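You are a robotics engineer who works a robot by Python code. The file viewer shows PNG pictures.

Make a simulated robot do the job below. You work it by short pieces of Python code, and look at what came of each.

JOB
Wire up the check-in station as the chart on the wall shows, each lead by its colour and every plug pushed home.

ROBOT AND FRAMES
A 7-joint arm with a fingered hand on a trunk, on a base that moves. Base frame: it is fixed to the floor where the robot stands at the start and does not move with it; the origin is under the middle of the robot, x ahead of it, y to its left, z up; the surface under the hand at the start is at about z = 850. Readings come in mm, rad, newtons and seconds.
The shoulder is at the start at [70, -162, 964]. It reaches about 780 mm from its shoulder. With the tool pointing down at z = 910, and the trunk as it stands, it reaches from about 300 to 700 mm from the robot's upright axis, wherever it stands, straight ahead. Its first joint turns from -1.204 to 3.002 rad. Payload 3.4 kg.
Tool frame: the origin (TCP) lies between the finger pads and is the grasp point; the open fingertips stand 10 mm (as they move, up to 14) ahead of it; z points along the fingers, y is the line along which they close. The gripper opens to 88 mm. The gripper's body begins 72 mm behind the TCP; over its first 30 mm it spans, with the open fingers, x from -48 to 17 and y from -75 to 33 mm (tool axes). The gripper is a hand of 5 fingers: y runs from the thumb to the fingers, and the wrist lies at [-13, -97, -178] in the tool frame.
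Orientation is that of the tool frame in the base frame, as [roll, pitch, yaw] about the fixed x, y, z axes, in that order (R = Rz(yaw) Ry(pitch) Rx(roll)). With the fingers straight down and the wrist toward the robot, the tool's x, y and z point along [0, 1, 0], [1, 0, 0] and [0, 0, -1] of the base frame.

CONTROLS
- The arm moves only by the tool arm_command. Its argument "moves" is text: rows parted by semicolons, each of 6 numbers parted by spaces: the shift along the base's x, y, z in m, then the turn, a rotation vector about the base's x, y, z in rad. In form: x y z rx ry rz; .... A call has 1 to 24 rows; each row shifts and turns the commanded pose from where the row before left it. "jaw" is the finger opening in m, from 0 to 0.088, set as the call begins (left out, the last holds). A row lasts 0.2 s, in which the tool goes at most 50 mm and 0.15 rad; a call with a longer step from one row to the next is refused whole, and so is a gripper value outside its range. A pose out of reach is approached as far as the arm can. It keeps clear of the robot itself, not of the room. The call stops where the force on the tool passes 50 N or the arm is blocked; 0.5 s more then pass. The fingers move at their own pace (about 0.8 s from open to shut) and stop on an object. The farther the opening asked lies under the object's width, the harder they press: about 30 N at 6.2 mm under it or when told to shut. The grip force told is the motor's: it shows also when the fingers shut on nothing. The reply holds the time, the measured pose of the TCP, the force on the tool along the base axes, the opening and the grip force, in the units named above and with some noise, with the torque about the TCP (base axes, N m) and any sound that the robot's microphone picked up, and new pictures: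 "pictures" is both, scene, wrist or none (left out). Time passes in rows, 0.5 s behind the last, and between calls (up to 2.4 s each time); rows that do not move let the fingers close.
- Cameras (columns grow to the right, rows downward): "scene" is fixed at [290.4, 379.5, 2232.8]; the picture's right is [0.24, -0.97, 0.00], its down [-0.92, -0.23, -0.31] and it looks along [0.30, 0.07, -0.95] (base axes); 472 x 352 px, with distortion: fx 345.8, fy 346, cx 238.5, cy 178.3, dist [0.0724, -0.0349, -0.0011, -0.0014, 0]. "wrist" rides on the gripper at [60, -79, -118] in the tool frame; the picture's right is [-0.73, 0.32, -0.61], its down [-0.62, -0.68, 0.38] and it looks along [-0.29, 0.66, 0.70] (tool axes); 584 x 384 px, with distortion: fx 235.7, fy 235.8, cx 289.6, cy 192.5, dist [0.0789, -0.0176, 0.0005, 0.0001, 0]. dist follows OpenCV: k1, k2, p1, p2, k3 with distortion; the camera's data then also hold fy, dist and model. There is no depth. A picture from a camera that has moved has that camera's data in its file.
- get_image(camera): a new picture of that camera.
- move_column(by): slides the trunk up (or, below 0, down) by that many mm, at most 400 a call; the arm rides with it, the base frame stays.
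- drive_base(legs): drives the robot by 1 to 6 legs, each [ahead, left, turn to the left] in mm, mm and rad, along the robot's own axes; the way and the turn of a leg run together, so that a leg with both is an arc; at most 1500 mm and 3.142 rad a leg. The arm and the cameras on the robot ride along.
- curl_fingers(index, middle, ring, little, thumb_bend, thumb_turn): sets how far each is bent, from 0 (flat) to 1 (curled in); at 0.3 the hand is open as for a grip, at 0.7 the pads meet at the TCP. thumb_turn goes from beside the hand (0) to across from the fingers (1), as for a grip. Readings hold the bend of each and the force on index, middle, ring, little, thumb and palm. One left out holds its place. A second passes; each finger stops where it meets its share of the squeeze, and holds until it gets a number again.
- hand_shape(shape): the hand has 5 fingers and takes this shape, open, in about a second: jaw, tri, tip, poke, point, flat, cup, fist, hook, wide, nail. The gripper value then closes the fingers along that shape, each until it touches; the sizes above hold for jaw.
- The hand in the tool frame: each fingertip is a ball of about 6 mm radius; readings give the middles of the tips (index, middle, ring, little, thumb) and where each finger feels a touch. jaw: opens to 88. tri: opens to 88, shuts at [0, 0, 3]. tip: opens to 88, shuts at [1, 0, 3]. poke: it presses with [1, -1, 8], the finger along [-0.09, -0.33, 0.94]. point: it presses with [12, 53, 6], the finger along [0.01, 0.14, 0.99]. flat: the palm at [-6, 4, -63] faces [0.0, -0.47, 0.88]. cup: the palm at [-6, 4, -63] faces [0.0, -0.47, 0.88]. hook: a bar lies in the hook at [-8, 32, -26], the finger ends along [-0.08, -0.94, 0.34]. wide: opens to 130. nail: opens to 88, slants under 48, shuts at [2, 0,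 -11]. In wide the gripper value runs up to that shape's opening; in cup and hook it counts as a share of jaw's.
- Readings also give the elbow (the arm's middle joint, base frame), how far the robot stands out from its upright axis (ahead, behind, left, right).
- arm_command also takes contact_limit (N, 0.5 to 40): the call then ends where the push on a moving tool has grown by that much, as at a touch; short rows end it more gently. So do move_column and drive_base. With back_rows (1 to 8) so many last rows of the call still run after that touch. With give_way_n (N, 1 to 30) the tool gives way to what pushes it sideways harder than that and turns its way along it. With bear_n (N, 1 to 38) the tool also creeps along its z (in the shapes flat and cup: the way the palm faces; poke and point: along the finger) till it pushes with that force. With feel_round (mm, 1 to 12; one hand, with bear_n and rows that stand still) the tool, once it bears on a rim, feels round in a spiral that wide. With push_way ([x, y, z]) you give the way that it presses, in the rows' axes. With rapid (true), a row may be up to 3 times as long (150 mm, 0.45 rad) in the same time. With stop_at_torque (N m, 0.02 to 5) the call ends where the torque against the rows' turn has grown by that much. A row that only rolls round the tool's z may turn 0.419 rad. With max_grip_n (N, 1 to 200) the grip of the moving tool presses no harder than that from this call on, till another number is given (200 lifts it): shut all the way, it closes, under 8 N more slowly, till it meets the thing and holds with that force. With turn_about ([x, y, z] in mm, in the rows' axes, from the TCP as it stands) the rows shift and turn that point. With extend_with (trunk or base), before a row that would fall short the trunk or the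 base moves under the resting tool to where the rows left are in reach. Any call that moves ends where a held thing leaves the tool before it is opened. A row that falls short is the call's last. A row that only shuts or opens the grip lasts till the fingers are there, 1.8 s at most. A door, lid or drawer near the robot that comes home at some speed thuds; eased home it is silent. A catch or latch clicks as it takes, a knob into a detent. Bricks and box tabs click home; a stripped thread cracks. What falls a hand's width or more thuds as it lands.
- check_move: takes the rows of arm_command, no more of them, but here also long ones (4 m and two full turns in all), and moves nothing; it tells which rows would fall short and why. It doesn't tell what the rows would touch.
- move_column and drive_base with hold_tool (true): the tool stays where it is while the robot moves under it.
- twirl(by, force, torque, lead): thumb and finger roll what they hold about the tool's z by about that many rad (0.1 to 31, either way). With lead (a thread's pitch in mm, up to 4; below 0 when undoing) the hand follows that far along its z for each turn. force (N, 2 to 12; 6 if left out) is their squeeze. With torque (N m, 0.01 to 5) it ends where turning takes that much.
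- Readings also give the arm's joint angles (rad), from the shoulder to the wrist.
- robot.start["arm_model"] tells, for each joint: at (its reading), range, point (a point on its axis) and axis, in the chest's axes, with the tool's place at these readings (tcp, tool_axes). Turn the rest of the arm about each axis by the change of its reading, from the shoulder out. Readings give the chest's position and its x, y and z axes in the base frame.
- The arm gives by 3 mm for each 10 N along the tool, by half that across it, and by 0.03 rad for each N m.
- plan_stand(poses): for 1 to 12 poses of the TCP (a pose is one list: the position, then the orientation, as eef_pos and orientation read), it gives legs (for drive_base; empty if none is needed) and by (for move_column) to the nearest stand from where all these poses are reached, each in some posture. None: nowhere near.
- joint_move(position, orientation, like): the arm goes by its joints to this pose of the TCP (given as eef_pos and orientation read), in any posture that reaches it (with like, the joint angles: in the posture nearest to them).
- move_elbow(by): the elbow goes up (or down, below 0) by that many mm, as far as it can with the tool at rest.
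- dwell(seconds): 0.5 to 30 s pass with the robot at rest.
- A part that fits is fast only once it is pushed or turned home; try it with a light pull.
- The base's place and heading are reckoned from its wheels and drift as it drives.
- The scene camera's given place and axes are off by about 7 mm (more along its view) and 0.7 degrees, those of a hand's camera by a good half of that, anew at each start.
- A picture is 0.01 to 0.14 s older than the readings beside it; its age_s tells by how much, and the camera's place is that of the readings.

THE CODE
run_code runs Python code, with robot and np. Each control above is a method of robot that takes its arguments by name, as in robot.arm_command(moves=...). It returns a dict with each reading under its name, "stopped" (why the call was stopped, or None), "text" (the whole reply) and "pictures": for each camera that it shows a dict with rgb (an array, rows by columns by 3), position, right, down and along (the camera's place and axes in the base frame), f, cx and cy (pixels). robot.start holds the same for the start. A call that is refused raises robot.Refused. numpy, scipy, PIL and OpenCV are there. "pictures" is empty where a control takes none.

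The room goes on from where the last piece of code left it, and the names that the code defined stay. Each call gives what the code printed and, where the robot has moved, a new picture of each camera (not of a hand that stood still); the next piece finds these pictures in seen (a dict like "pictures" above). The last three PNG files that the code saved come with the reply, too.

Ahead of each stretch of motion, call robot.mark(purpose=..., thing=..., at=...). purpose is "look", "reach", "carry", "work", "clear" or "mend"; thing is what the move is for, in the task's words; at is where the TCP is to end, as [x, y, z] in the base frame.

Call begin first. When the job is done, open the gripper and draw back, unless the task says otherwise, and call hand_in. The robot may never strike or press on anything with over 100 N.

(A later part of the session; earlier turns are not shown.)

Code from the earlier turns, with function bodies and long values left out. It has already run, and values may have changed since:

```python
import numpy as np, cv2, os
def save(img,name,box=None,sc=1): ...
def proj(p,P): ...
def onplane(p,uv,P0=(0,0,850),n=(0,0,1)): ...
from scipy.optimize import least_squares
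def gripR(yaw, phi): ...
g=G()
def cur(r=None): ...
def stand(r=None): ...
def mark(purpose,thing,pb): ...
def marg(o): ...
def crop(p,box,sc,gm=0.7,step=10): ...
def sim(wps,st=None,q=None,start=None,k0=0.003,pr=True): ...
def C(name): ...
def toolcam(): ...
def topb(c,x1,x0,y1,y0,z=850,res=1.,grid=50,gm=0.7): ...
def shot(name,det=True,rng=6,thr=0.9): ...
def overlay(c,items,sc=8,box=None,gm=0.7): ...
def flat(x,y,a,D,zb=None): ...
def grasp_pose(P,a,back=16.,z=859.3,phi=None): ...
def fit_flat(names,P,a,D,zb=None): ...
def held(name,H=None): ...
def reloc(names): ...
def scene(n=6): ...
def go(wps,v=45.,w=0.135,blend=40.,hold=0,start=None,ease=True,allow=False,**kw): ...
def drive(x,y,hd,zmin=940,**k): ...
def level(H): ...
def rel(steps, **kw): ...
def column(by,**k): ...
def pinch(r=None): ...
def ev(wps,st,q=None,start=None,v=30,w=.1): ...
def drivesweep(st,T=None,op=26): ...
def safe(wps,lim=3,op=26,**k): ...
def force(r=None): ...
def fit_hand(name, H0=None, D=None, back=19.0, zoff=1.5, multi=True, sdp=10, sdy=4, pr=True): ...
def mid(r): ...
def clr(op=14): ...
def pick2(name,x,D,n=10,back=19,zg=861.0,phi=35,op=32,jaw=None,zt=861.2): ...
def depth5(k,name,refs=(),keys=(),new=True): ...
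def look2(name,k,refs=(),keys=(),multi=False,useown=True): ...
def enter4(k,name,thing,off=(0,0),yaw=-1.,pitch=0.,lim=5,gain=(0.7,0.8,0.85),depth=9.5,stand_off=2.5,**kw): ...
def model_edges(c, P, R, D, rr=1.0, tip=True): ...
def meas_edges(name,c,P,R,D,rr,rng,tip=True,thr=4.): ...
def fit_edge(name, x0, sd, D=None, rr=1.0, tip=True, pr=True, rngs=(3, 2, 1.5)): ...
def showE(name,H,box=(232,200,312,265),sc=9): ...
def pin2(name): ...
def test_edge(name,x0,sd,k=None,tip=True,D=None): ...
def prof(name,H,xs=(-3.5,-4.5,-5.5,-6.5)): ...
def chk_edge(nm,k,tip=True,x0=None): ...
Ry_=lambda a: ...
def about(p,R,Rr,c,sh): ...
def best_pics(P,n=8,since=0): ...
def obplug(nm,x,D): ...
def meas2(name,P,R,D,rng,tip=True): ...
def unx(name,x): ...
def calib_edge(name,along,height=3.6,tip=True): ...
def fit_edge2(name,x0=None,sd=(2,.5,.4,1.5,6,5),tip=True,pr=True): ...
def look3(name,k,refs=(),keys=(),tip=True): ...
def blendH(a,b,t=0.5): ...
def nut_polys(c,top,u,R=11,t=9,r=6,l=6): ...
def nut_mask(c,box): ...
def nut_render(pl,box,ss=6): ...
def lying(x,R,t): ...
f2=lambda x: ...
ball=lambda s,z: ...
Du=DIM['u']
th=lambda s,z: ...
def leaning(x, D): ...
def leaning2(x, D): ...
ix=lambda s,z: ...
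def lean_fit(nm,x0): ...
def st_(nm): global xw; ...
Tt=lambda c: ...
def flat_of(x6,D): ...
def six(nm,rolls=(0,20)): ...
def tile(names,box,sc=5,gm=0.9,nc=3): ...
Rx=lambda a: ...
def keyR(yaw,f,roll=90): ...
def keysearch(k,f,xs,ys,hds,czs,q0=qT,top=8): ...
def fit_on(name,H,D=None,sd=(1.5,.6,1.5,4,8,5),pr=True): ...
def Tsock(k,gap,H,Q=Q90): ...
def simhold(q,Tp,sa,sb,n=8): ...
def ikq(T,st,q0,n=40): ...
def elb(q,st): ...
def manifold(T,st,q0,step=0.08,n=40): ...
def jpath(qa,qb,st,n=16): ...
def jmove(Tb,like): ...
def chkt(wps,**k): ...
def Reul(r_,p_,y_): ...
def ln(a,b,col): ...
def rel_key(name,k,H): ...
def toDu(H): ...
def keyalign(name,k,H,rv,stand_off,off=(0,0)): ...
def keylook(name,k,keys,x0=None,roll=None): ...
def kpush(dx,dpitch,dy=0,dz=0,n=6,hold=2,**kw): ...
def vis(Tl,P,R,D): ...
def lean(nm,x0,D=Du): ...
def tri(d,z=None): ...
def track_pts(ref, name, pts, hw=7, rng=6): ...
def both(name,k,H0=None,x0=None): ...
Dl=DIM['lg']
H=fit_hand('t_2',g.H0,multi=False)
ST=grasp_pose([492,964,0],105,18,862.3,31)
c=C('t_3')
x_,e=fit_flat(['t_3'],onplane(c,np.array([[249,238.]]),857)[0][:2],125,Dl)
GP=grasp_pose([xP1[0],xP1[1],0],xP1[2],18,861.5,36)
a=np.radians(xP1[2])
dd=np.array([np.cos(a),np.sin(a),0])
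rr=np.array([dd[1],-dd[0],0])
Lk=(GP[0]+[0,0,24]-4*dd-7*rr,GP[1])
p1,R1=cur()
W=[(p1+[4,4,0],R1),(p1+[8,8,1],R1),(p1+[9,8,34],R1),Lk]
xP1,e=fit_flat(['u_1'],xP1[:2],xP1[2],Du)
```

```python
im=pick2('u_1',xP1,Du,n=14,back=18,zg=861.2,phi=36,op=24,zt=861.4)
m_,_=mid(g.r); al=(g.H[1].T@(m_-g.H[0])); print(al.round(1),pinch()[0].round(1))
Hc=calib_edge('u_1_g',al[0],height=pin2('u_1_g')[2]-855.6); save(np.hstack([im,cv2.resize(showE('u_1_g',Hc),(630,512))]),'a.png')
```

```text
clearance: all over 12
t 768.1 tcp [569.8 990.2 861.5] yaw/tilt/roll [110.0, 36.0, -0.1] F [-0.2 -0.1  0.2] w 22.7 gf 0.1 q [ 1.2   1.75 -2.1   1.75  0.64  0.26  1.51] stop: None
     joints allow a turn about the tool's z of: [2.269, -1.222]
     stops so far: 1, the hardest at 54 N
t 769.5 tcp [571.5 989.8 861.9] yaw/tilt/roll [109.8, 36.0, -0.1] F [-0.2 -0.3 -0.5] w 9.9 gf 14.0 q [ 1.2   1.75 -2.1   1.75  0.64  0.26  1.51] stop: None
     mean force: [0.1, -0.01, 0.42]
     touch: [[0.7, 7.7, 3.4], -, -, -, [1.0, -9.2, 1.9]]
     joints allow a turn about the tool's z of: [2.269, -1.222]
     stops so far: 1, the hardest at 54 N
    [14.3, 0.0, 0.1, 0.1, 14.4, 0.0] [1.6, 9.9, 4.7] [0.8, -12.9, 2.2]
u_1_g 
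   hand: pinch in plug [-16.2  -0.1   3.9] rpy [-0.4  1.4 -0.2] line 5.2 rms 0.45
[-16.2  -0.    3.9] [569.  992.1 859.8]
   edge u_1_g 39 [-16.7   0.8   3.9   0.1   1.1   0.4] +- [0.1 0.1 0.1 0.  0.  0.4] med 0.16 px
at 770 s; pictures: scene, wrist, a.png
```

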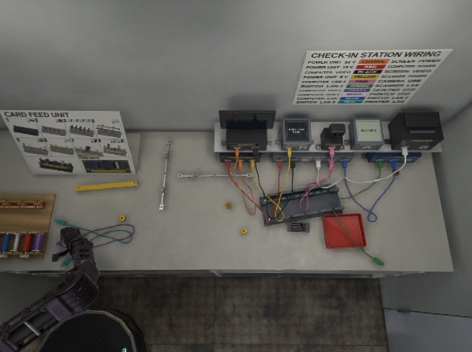

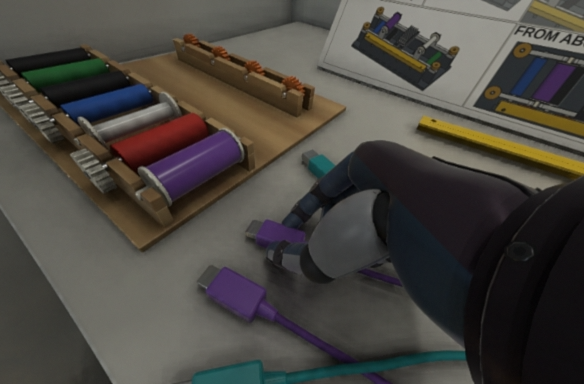

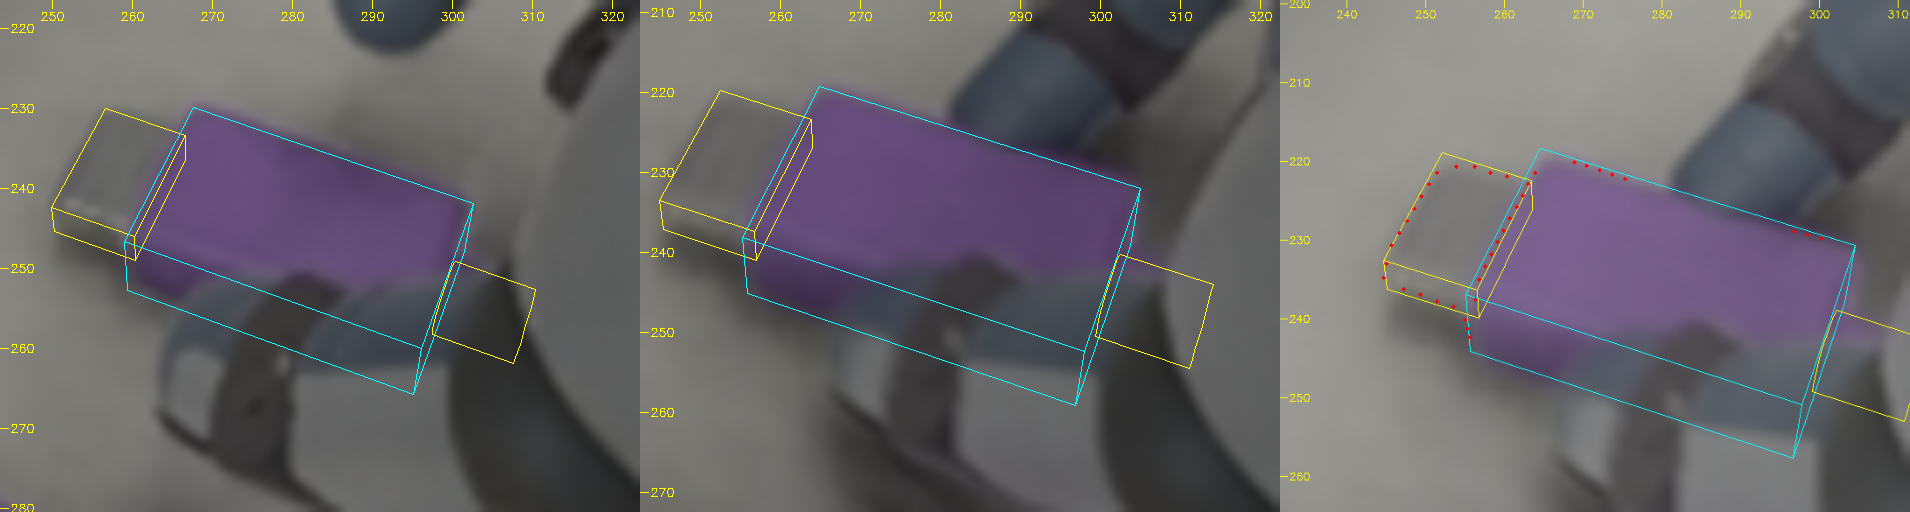

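```python
s5=stand(); print(s5); p1,R1=cur(); out=[]
for tl_ in (40,50,60):
 for yw in (0,20,40):
  for xe in (570,600):
   for ye in (680,720):
    W=[(p1+[3,-12,45],R1),(np.array([600,880,1030.]),gripR(75,40)),(np.array([xe,ye,1140.]),gripR(yw,tl_))]; o=ev(W,s5,start=cur(),v=30)
    if len(o)==3 and max(a[0] for a in o)<2: out.append((round(float(o[-1][1]),2),round(float(marg(o[-1][3])),2),tl_,yw,xe,ye,o[-1][3].round(2)))
out.sort(key=lambda a:-a[0])
for a in out[:12]: print(a)
```

```text
(np.float64(40.29161550502457), np.float64(1089.4942291909776), np.float64(41.751324357812244), 1206.9)
(0.14, 0.18, 40, 0, 600, 720, array([ 0.91,  2.38, -1.22,  2.05,  0.95, -1.16,  2.61]))
(0.13, 0.17, 50, 0, 600, 720, array([ 1.21,  2.37, -1.36,  2.14,  0.71, -1.24,  2.68]))
(0.11, 0.14, 40, 0, 600, 680, array([ 0.88,  2.42, -1.29,  1.94,  0.98, -1.  ,  2.55]))
(0.1, 0.15, 50, 0, 600, 680, array([ 1.2 ,  2.41, -1.4 ,  2.03,  0.72, -1.09,  2.61]))
(0.1, 0.13, 60, 0, 600, 720, array([ 1.51,  2.38, -1.52,  2.2 ,  0.47, -1.28,  2.69]))
(0.08, 0.1, 40, 0, 570, 720, array([ 0.96,  2.47, -1.26,  2.15,  0.94, -1.15,  2.63]))
(0.08, 0.13, 60, 0, 600, 680, array([ 1.51,  2.43, -1.53,  2.08,  0.49, -1.13,  2.62]))
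(0.07, 0.1, 50, 0, 570, 720, array([ 1.24,  2.46, -1.38,  2.24,  0.7 , -1.24,  2.68]))
(0.07, 0.07, 50, 40, 600, 680, array([ 0.75,  2.5 , -1.65,  1.69,  0.83,  0.21,  2.39]))
(0.07, 0.07, 60, 40, 600, 680, array([ 0.98,  2.5 , -1.7 ,  1.68,  0.83,  0.22,  2.34]))
(0.06, 0.06, 40, 40, 600, 680, array([ 0.51,  2.51, -1.6 ,  1.68,  0.83,  0.22,  2.45]))
(0.06, 0.06, 50, 20, 600, 720, array([ 1.13,  2.51, -1.44,  2.05,  0.77, -0.68,  2.44]))
at 770 s; pictures: none, as the robot has not moved
```

```python
W=[(p1+[3,-10,45],R1),(np.array([595,885,1010.]),gripR(75,39)),(np.array([585,690,1095.]),gripR(10,40))]
safe(W,op=14,blend=40); sim(W)
mark('carry','purple lead: plug for COMPUTER USB 1',[887,31,878])
go(W,v=30,blend=40)
shot('u_2',det=False); He=fit_edge2('u_2'); save(showE('u_2',He),'a.png'); save(topb(scene(3),800,440,1100,500,res=0.5),'b.png')
```

```text
clearance: all over 12
   [574. 980. 907.] err 0.0 marg 0.48 [ 0.93  1.85 -1.77  1.79  0.36  0.29  1.84] elbow [ 366.  756. 1237.] low 1205.0
   [ 595.  885. 1010.] err 0.0 marg 0.34 [ 0.97  2.23 -1.66  2.    0.61 -0.01  2.02] elbow [ 270.  728. 1298.] low 1237.0
   [ 585.  690. 1095.] err 0.0 marg 0.11 [ 1.11  2.44 -1.49  2.02  0.8  -0.9   2.45] elbow [ 200.  721. 1305.] low 1294.0
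t 773.3 tcp [ 583.8  690.4 1095.9] yaw/tilt/roll [9.9, 39.8, 0.1] F [0.  0.1 0.5] w 9.0 gf 14.0 q [ 1.14  2.45 -1.48  2.06  0.8  -0.94  2.44] stop: None
     touch: [[-0.6, 8.3, 4.1], -, -, -, [1.3, -9.4, 1.7]]
     joints allow a turn about the tool's z of: [2.269, -0.873]
     stops so far: 1, the hardest at 54 N
   edge2 u_2 40 [-17.3   0.5   3.9  -0.7  -2.3   1.3] +- [0.2 0.3 0.4 1.6 1.2 0.8] med 0.16 px
at 774 s; pictures: scene, wrist, a.png, b.png
```

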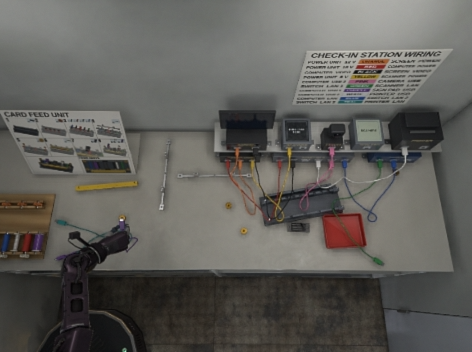

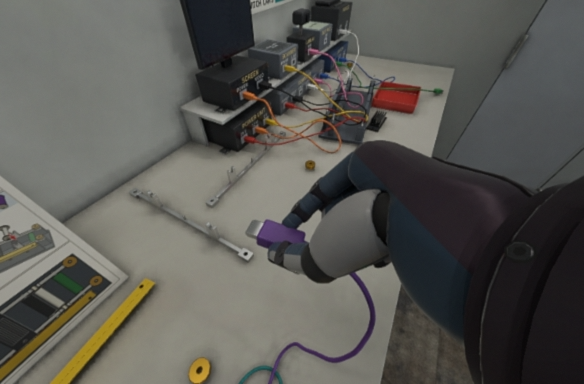

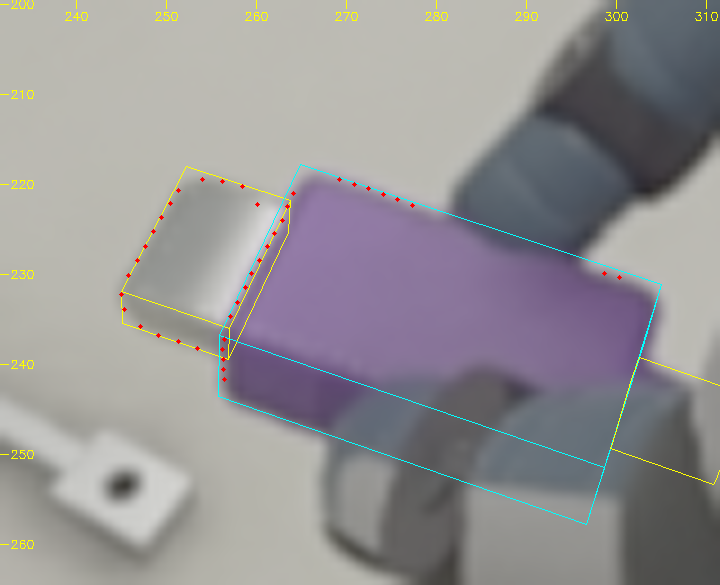

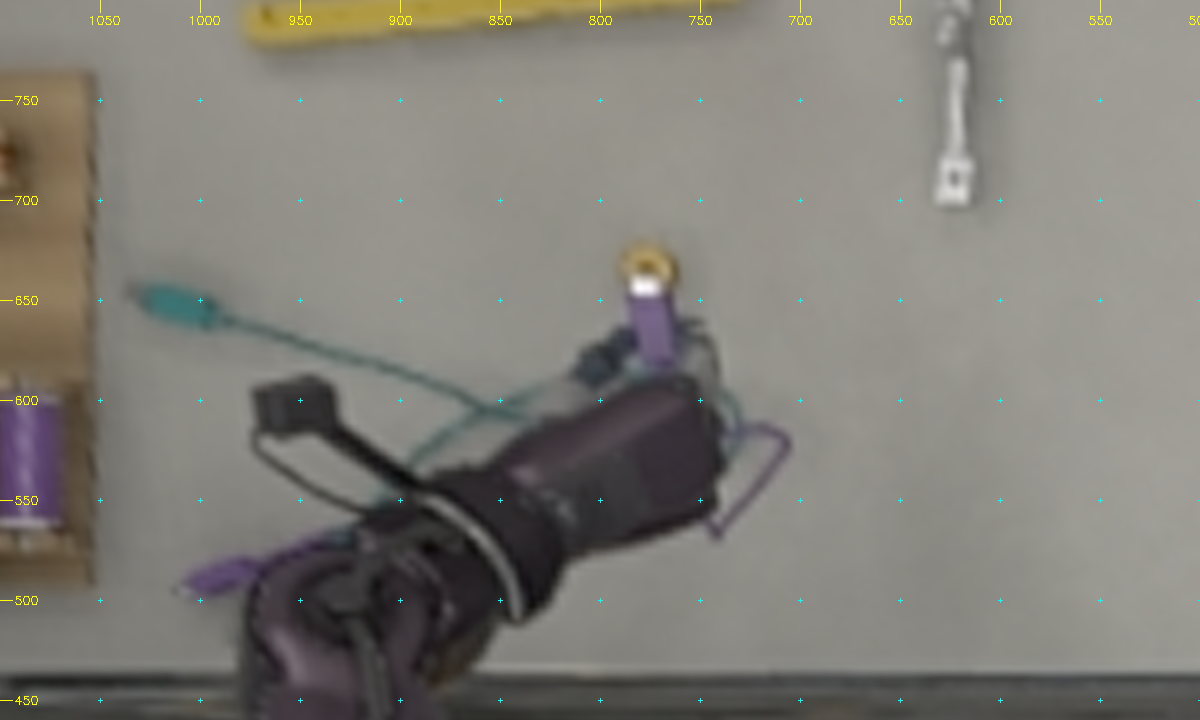

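```python
st=(40,740,41.8,stand()[3]); assert drivesweep(st,op=14)>50
drive(*st[:3])
shot('u_3',det=False); He=fit_edge2('u_3'); save(topb(scene(3),800,440,1100,300,res=0.6),'b.png')
```

```text
drive: clearance (225, 'f_pinFL', 0, [584.0, 341.0, 1096.0]) base x max 40 hand [[584.0, 690.0, 1096.0], [584.0, 502.0, 1096.0], [584.0, 341.0, 1096.0]]
t 776.0 tcp [ 582.9  346.3 1095.7] yaw/tilt/roll [10.0, 39.7, -0.3] F [ 0.3 -0.4  0. ] w 9.0 gf 13.5 q [ 1.14  2.45 -1.48  2.06  0.8  -0.94  2.44] stop: None
     touch: [[0.0, 8.4, 4.0], -, -, -, [0.4, -9.2, 2.9]]
     stops so far: 1, the hardest at 54 N
   stand [  39.3  738.3   41.9 1207.4]
   edge2 u_3 38 [-17.2   0.3   4.1  -0.8  -6.6   0.2] +- [0.2 0.4 0.4 1.8 1.5 1. ] med 0.31 px
at 776 s; pictures: scene, wrist, b.png
```

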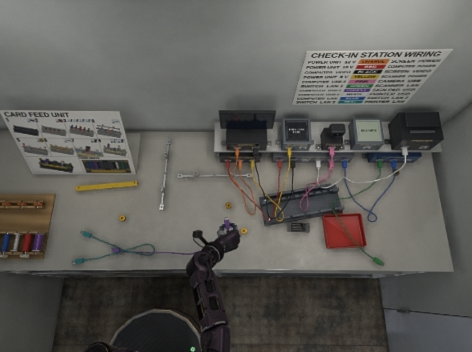

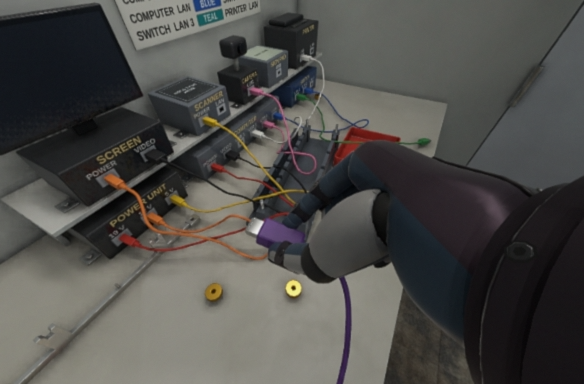

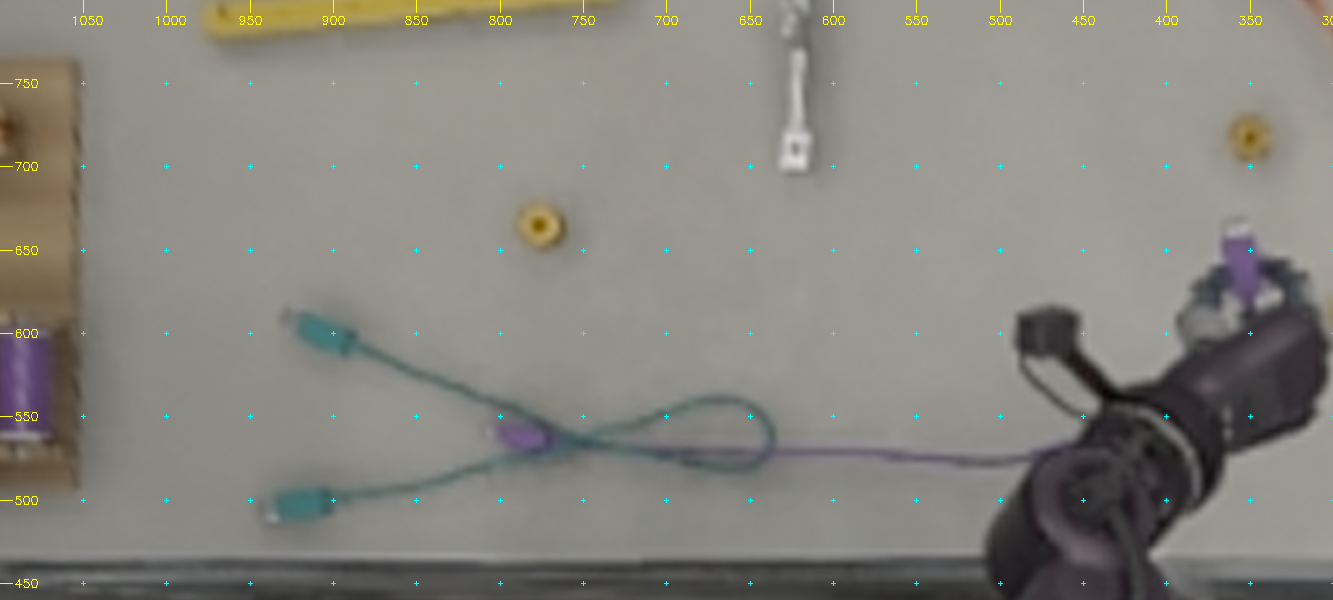

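```python
mark('mend','purple lead: free its far plug from the teal cord',cur()[0]+[0,0,240])
column(240)
shot('u_4',det=False); He=fit_edge2('u_4'); sc=scene(3); save(topb(sc,800,440,1100,300,res=0.6),'b.png'); print(force().round(2))
```

```text
t 779.9 tcp [ 584.   342.1 1334.3] yaw/tilt/roll [10.0, 39.7, -0.1] F [ 0.  -0.4 -0.6] w 9.0 gf 14.5 q [ 1.14  2.45 -1.48  2.06  0.8  -0.94  2.44] stop: None
     touch: [[0.5, 8.4, 4.4], -, -, -, [-1.0, -8.6, 3.2]]
     stops so far: 1, the hardest at 54 N
   edge2 u_4 16 [-16.5   0.4   4.   -0.3 -19.4   4.7] +- [2.  0.4 0.4 1.5 6.5 4.4] med 0.23 px
[ 0.01 -0.41 -0.6 ]
at 780 s; pictures: scene, wrist, b.png
```

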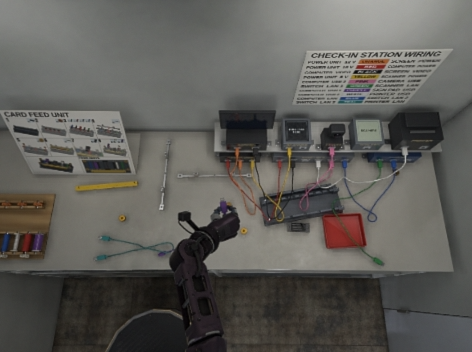

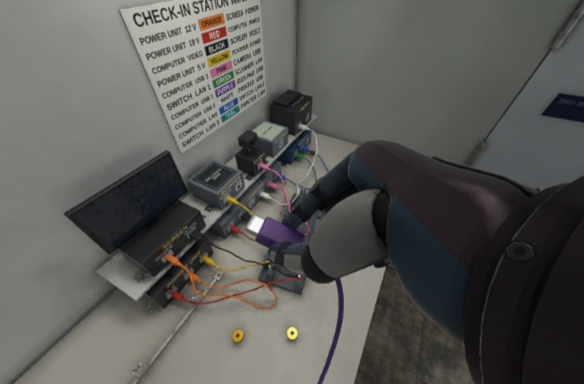

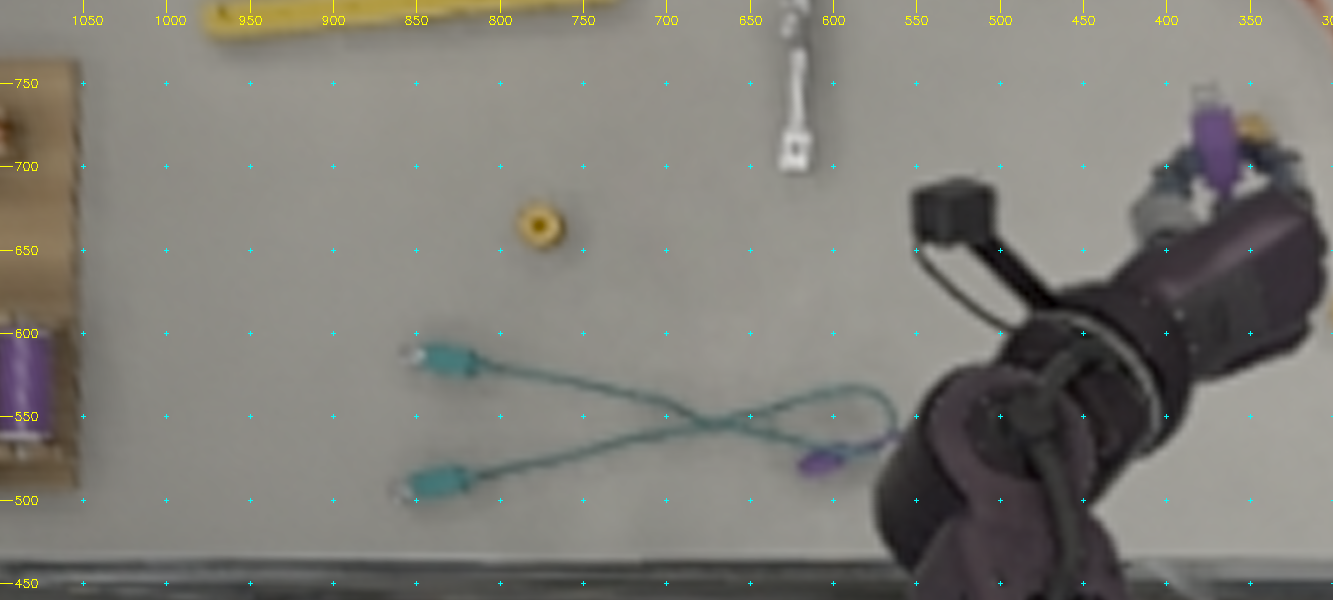

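```python
sc=scene(8); im=topb(sc,600,480,680,520,res=0.18,z=855,grid=20,gm=0.6); Ha=fit_hand('u_4',g.H0,multi=True)
save(im,'a.png'); save(np.hstack([showE('u_4',He),overlay(C('u_4'),[held('u_4',Ha)+(Du,)],sc=9,box=(232,200,312,265))]),'b.png'); print(g.r['fingertips'])
```

```text
hand: pinch in plug [-17.2   0.7   4.2] rpy [ 4.4 -7.3 -2.6] line 1.7 rms 0.92
[[-0.3, 11.2, 3.8], [-6.8, -1.3, -50.9], [-21.0, -3.8, -54.3], [-30.0, -5.1, -60.2], [0.4, -13.5, 1.5]]
at 782 s; pictures: a.png, b.png
```

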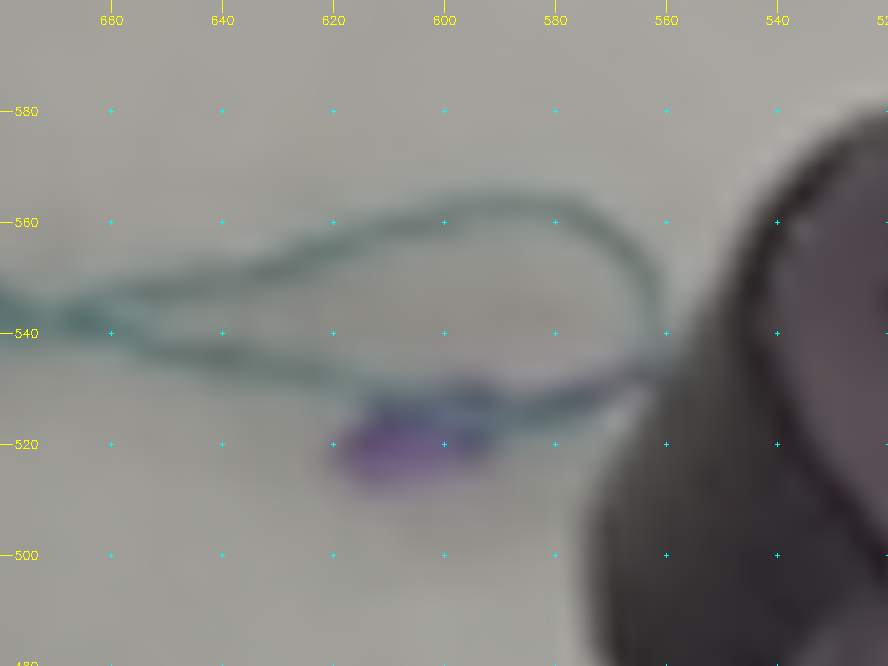

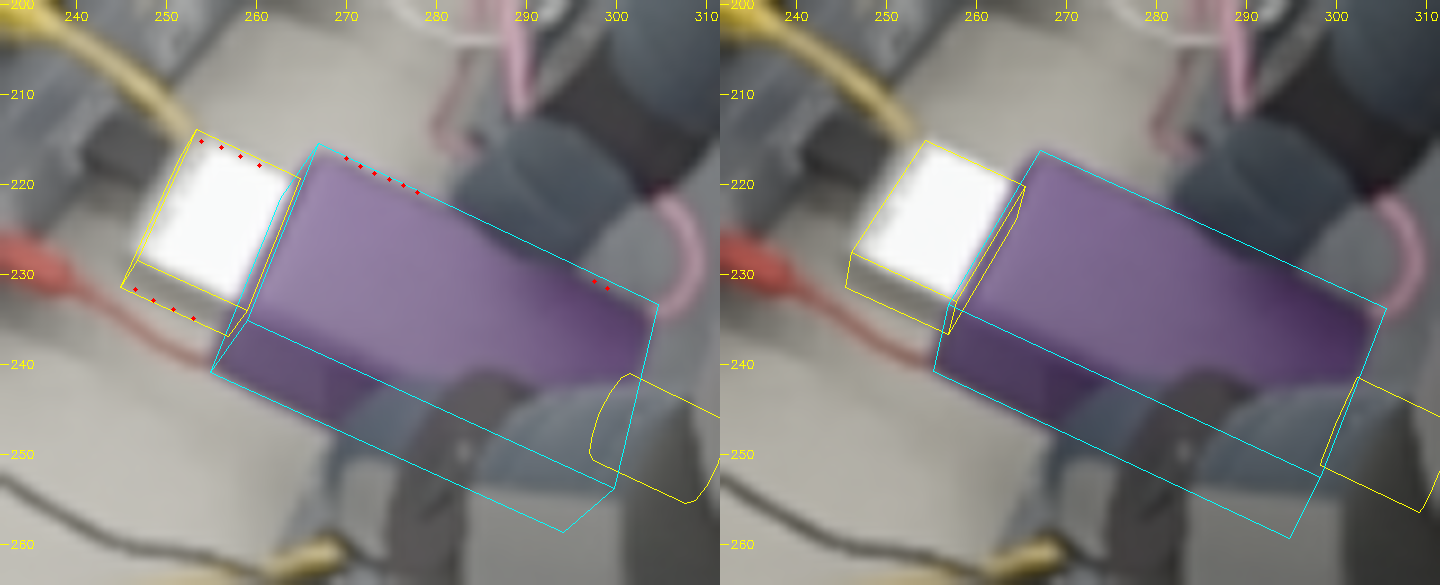

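```python
mark('carry','purple lead: plug for COMPUTER USB 1',cur()[0]+[0,-110,0])
s_=stand(); drive(40,s_[1]-110,41.8)
save(topb(scene(1),800,440,1100,300,res=0.6),'b.png')
```

```text
t 783.4 tcp [ 583.3  234.2 1335. ] yaw/tilt/roll [10.0, 39.7, -0.2] F [-1.1  0.6  0.5] w 9.8 gf 13.8 q [ 1.14  2.46 -1.48  2.06  0.8  -0.94  2.44] stop: None
     touch: [[0.9, 7.4, 4.0], -, -, -, [1.2, -8.8, 3.6]]
     stops so far: 1, the hardest at 54 N
   stand [  41.6  629.9   41.7 1445.4]
at 783 s; pictures: scene, wrist, b.png
```

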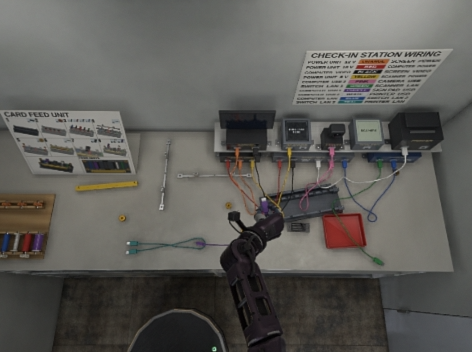

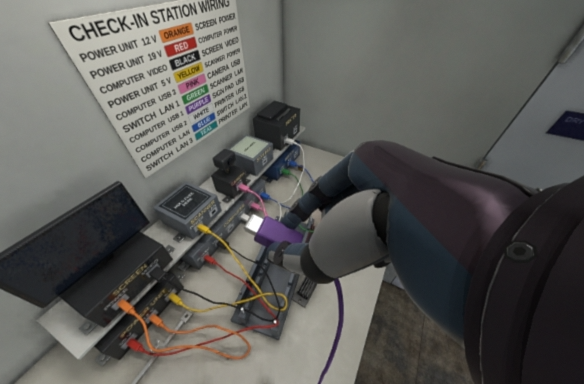

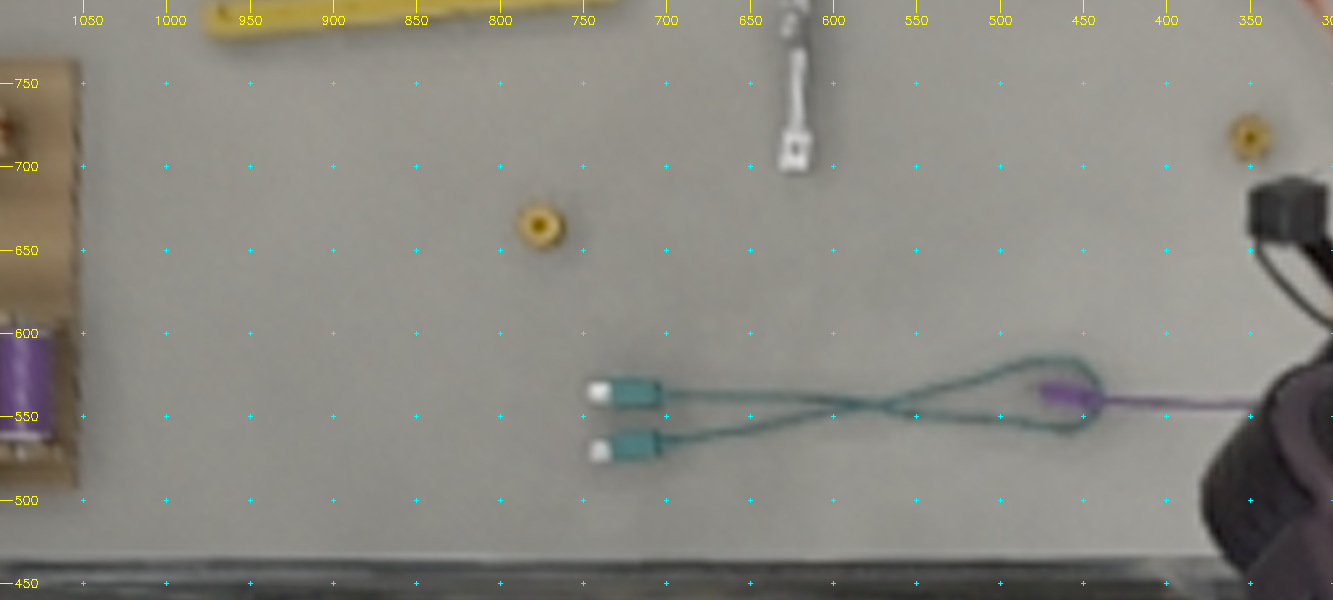

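```python
W=[(np.array([735,288,1295.]),gripR(8,42))]; safe(W,op=14); sim(W)
go(W,v=34); column(-150)
shot('u_5',det=False); He=fit_edge2('u_5'); save(showE('u_5',He),'a.png'); save(topb(scene(1),900,440,800,100,res=0.6),'b.png')
st=(183,426,36,stand()[3]); drivesweep(st,op=14)
```

```text
clearance: all over 12
   [ 735.  288. 1295.] err 0.0 marg 0.12 [ 1.11  1.9  -1.4   1.61  0.73 -1.06  2.51] elbow [ 352.  288. 1483.] low 1483.0
t 786.3 tcp [ 734.9  288.3 1293.6] yaw/tilt/roll [8.3, 41.9, 0.3] F [ 0.   1.  -0.9] w 9.6 gf 13.8 q [ 1.12  1.92 -1.4   1.63  0.72 -1.07  2.52] stop: None
     touch: [[1.0, 7.7, 4.3], -, -, -, [1.0, -9.4, 3.5]]
     joints allow a turn about the tool's z of: [1.571, -2.793]
     stops so far: 1, the hardest at 54 N
t 788.7 tcp [ 735.   289.3 1144.9] yaw/tilt/roll [8.3, 41.9, 0.3] F [ 0.3  0.3 -0.7] w 9.5 gf 14.1 q [ 1.12  1.92 -1.4   1.62  0.72 -1.07  2.52] stop: None
     touch: [[1.1, 8.9, 2.3], -, -, -, [1.3, -9.3, 3.0]]
     stops so far: 1, the hardest at 54 N
   edge2 u_5 14 [-16.8   0.6   3.9  -1.1 -26.4   6.6] +- [2.  0.4 0.4 1.9 6.  4.1] med 0.18 px
   drive: clearance (105, 'camhead', 0, [839.0, 18.0, 1145.0]) base x max 183 hand [[735.0, 289.0, 1145.0], [794.0, 145.0, 1145.0], [839.0, 18.0, 1145.0]]
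at 789 s; pictures: scene, wrist, a.png, b.png
```

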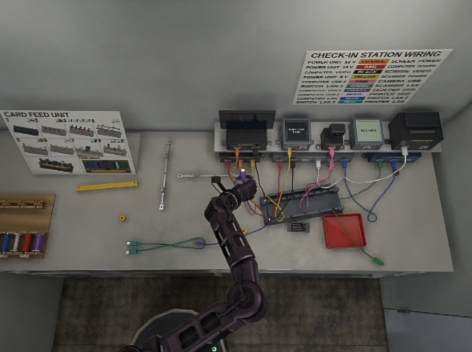

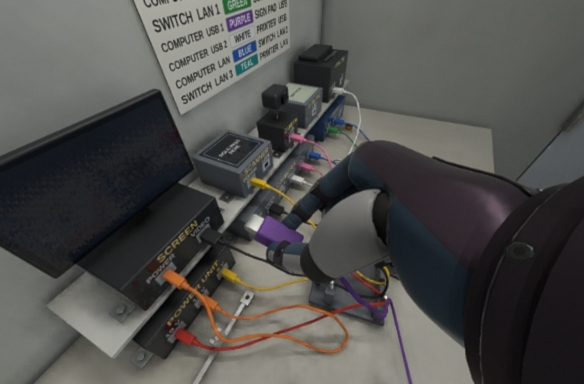

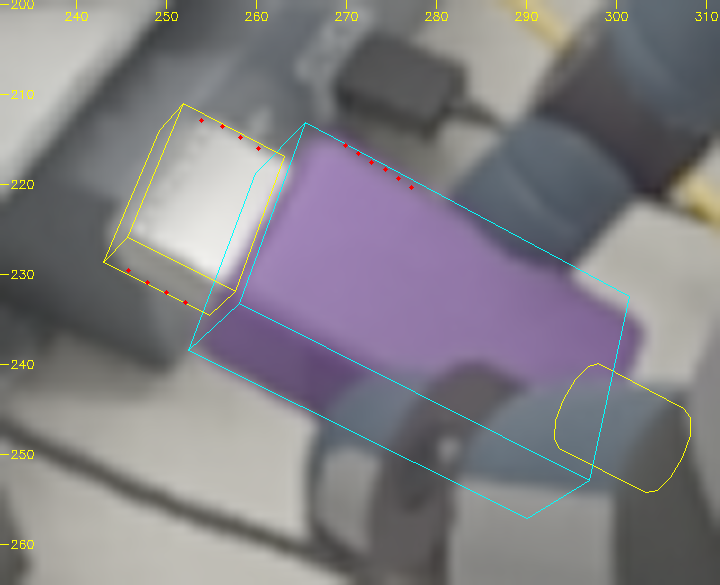

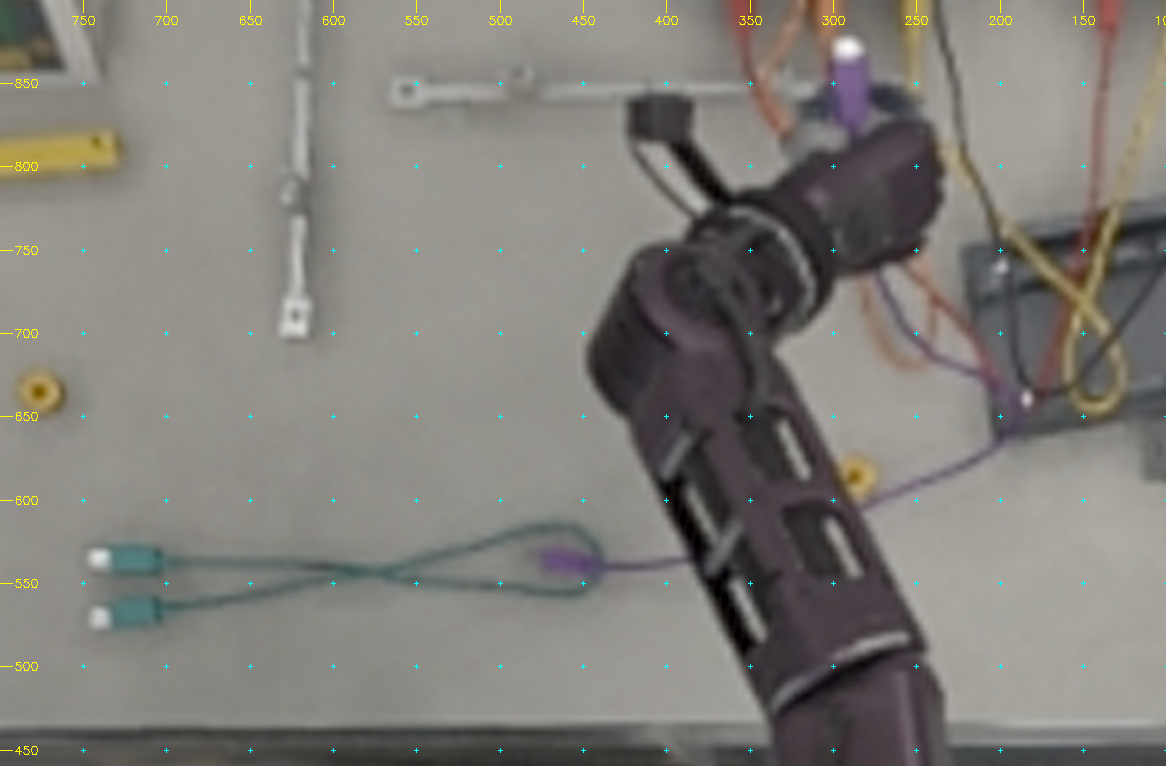

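```python
for H0 in (He,Ha):
    H=fit_hand('u_5',H0,multi=True,sdp=15)
Ha=H; c=C('u_5')
uv=np.array([[265.7,214.7],[256.5,232.5],[303.7,235.3],[253.7,238.5]]); X=np.array([[0,-8,4.5],[0,8,4.5],[-29.2,-8,4.5],[0,8,-4.5]]); tc=toolcam()
def f(x): P,R=unx('u_5',x); return np.r_[(proj(tc,X@R.T+P)-uv).ravel(),(x[1]-0.4)*2]
s=least_squares(f,[-17,.4,4,0,-20,2]); print(s.x.round(1),s.fun.round(1))
save(np.hstack([overlay(c,[held('u_5',Ha)+(Du,)],sc=9,box=(232,200,312,265)),overlay(c,[held('u_5',unx('u_5',s.x))+(Du,)],sc=9,box=(232,200,312,265))]),'a.png')
save(crop(c,(300,250,460,384),7,0.7),'b.png'); print(g.r['fingertips'])
```

```text
hand: pinch in plug [-16.5   0.1   4. ] rpy [  4.5 -11.4  -4.9] line -2.3 rms 0.84
   hand: pinch in plug [-16.5   0.1   4. ] rpy [  5.  -11.2  -5.1] line -2.3 rms 0.83
[-16.3   0.4   4.8   2.8 -15.7  -2.1] [ 0.8  0.  -0.1 -0.  -0.1 -0.3 -0.6  0.4  0. ]
[[0.1, 10.2, 4.2], [-6.8, -1.3, -50.9], [-21.0, -3.8, -54.3], [-30.0, -5.1, -60.2], [2.6, -12.5, 2.2]]
at 789 s; pictures: a.png, b.png
```

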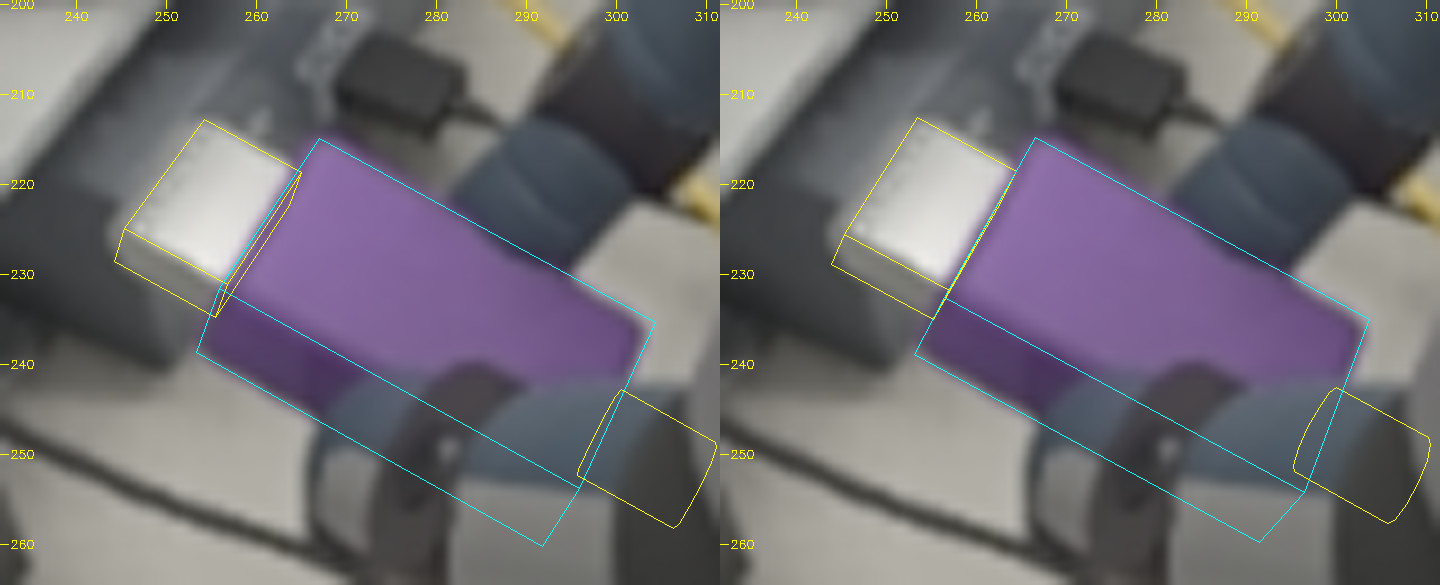

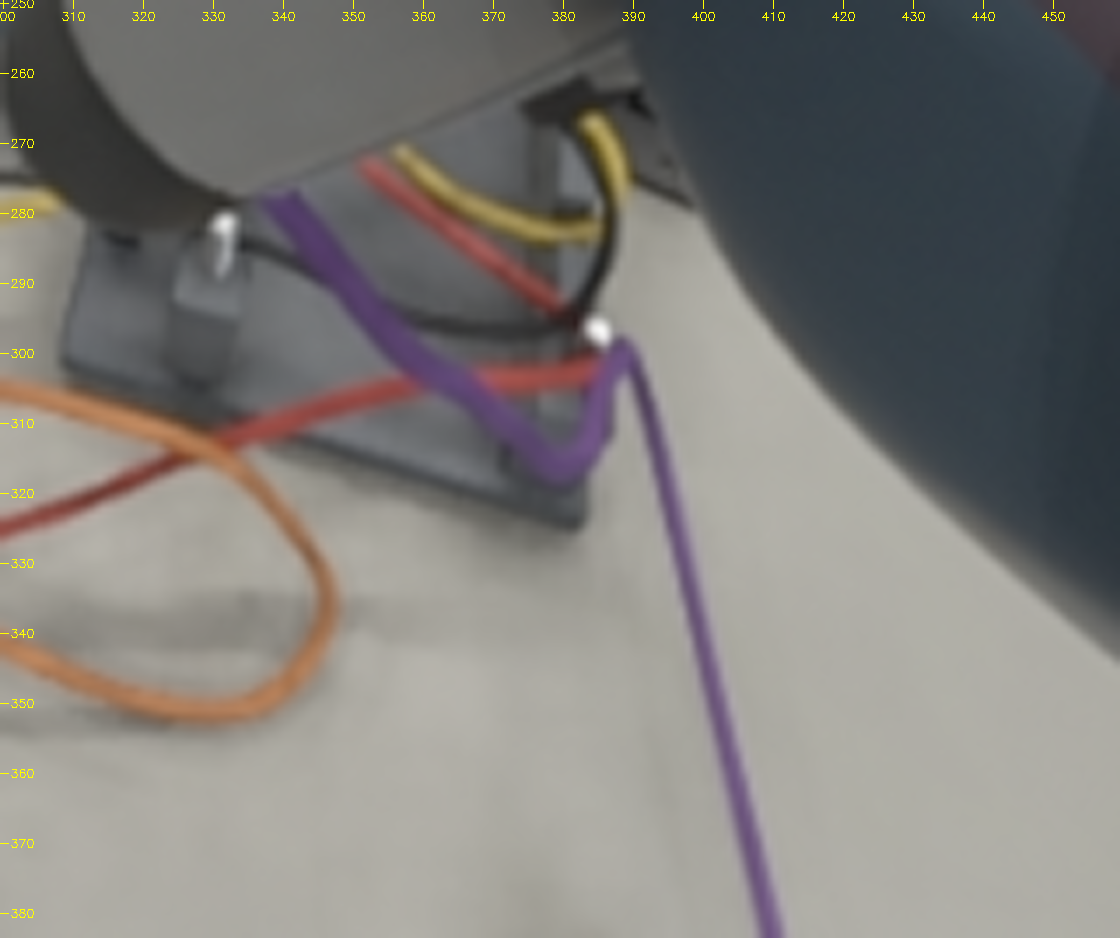

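```python
mark('mend','purple lead: keep its cord off the brass nut',[820,190,1295])
column(150); s_=stand(); p_=cur()[0]; st=(s_[0]+85,s_[1]-100,s_[2],s_[3]); assert drivesweep(st,op=14)>30
drive(*st[:3])
shot('u_6',det=False); H=fit_hand('u_6',Ha,multi=False,sdp=10); save(overlay(C('u_6'),[held('u_6',H)+(Du,)],sc=9,box=(232,200,312,265)),'a.png'); save(topb(scene(1),900,440,800,100,res=0.6),'b.png')
```

```text
t 791.2 tcp [ 735.9  288.5 1292.8] yaw/tilt/roll [8.3, 41.9, 0.3] F [-0.2  0.1  0.2] w 9.4 gf 14.3 q [ 1.11  1.92 -1.39  1.62  0.73 -1.07  2.52] stop: None
     touch: [[1.3, 7.7, 3.6], -, -, -, [0.6, -8.8, 2.9]]
     stops so far: 1, the hardest at 54 N
   drive: clearance (157, 'monitor', 0, [821.0, 189.0, 1293.0]) base x max 127 hand [[736.0, 288.0, 1293.0], [782.0, 235.0, 1293.0], [821.0, 189.0, 1293.0]]
t 793.4 tcp [ 818.8  186.6 1294.6] yaw/tilt/roll [8.2, 41.9, 0.2] F [-0.4 -0.1 -0.9] w 9.5 gf 13.9 q [ 1.11  1.92 -1.39  1.63  0.73 -1.07  2.52] stop: None
     touch: [[1.3, 7.4, 3.9], -, -, -, [1.8, -10.3, 2.0]]
     stops so far: 1, the hardest at 54 N
   stand [ 127.3  529.1   41.6 1443.6]
   hand: pinch in plug [-16.7   0.7   4.5] rpy [  4.3 -14.1  -0.9] line 2.6 rms 1.08
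at 794 s; pictures: scene, wrist, a.png, b.png
```

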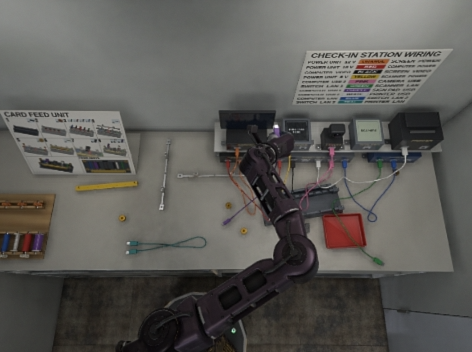

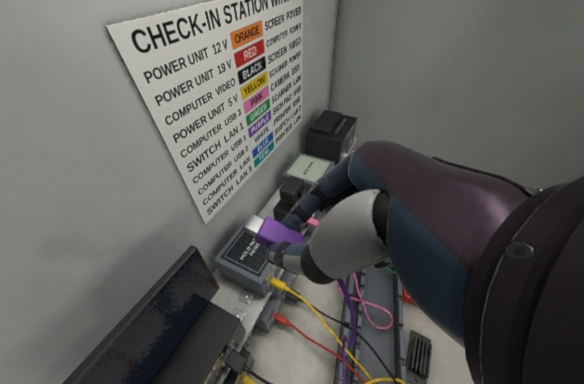

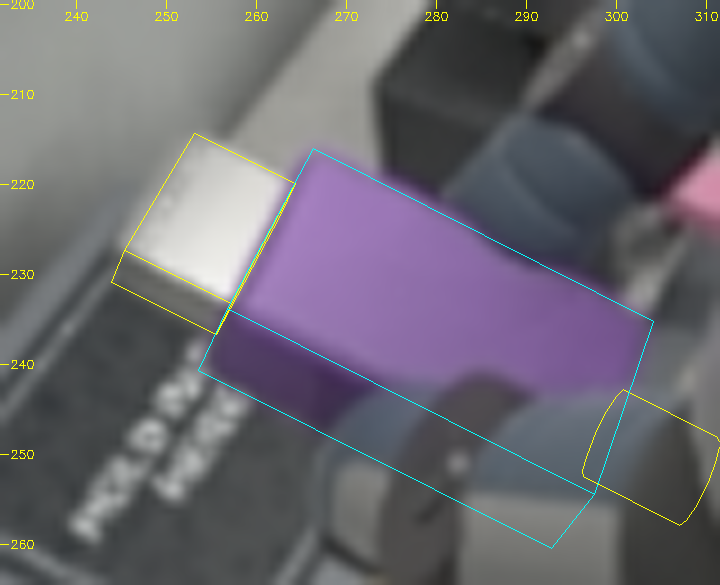

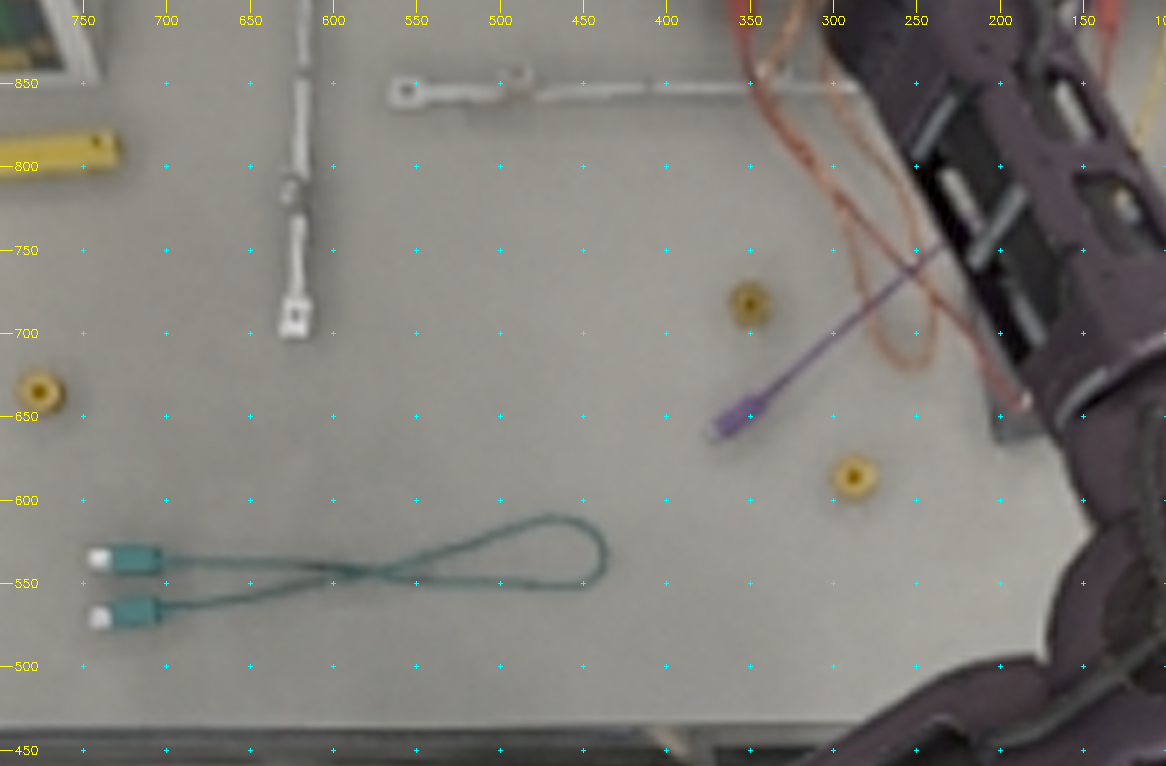

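```python
mark('carry','purple lead: plug for COMPUTER USB 1',[880,31,878])
column(-175); st=(183,432,36,stand()[3]); assert drivesweep(st,op=14)>30
drive(*st[:3])
shot('u_7',rng=14,thr=.85); reloc(['u_7']); print(stand(),cur()[0].round(1))
Ha=fit_hand('u_7',H,multi=False,sdp=10); save(overlay(C('u_7'),[held('u_7',Ha)+(Du,)],sc=9,box=(232,200,312,265)),'a.png'); save(topb(scene(1),1000,460,560,-200,res=0.7),'b.png')
```

```text
t 796.8 tcp [ 818.1  188.3 1119. ] yaw/tilt/roll [8.1, 41.9, 0.2] F [ 0.   0.2 -0.3] w 9.5 gf 14.4 q [ 1.12  1.92 -1.4   1.63  0.73 -1.07  2.52] stop: None
     touch: [[1.7, 7.2, 2.8], -, -, -, [1.0, -10.2, 2.5]]
     stops so far: 1, the hardest at 54 N
   drive: clearance (100, 'camhead', 0, [837.0, 25.0, 1119.0]) base x max 183 hand [[818.0, 188.0, 1119.0], [830.0, 101.0, 1119.0], [837.0, 25.0, 1119.0]]
t 798.5 tcp [ 837.6   23.7 1117.4] yaw/tilt/roll [2.5, 41.9, 0.3] F [ 0.7 -0.1 -0.4] w 9.5 gf 14.0 q [ 1.12  1.92 -1.4   1.62  0.73 -1.07  2.52] stop: None
     touch: [[0.8, 7.7, 3.3], -, -, -, [0.8, -9.5, 3.3]]
     stops so far: 1, the hardest at 54 N
   stand [ 181.6  435.1   36.1 1270.4]
u_7  USB1(-0.5,1.8|0.25) cLAN(-2.2,-14.0|0.20) scLAN(-7.0,-9.0|0.36) cam(-0.8,12.2|0.35) sign(-4.8,10.5|0.28) prUSB(14.0,9.0|0.16)
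   odo 2.04 [6.2 5.1 0. ] rms 0.00
(np.float64(181.61804893348778), np.float64(435.14954233672483), np.float64(36.136337965530174), 1270.4) [ 837.6   23.7 1117.4]
   hand: pinch in plug [-17.    0.3   4.6] rpy [  2.1 -15.8   0.6] line 1.8 rms 0.74
at 799 s; pictures: scene, wrist, a.png, b.png
```

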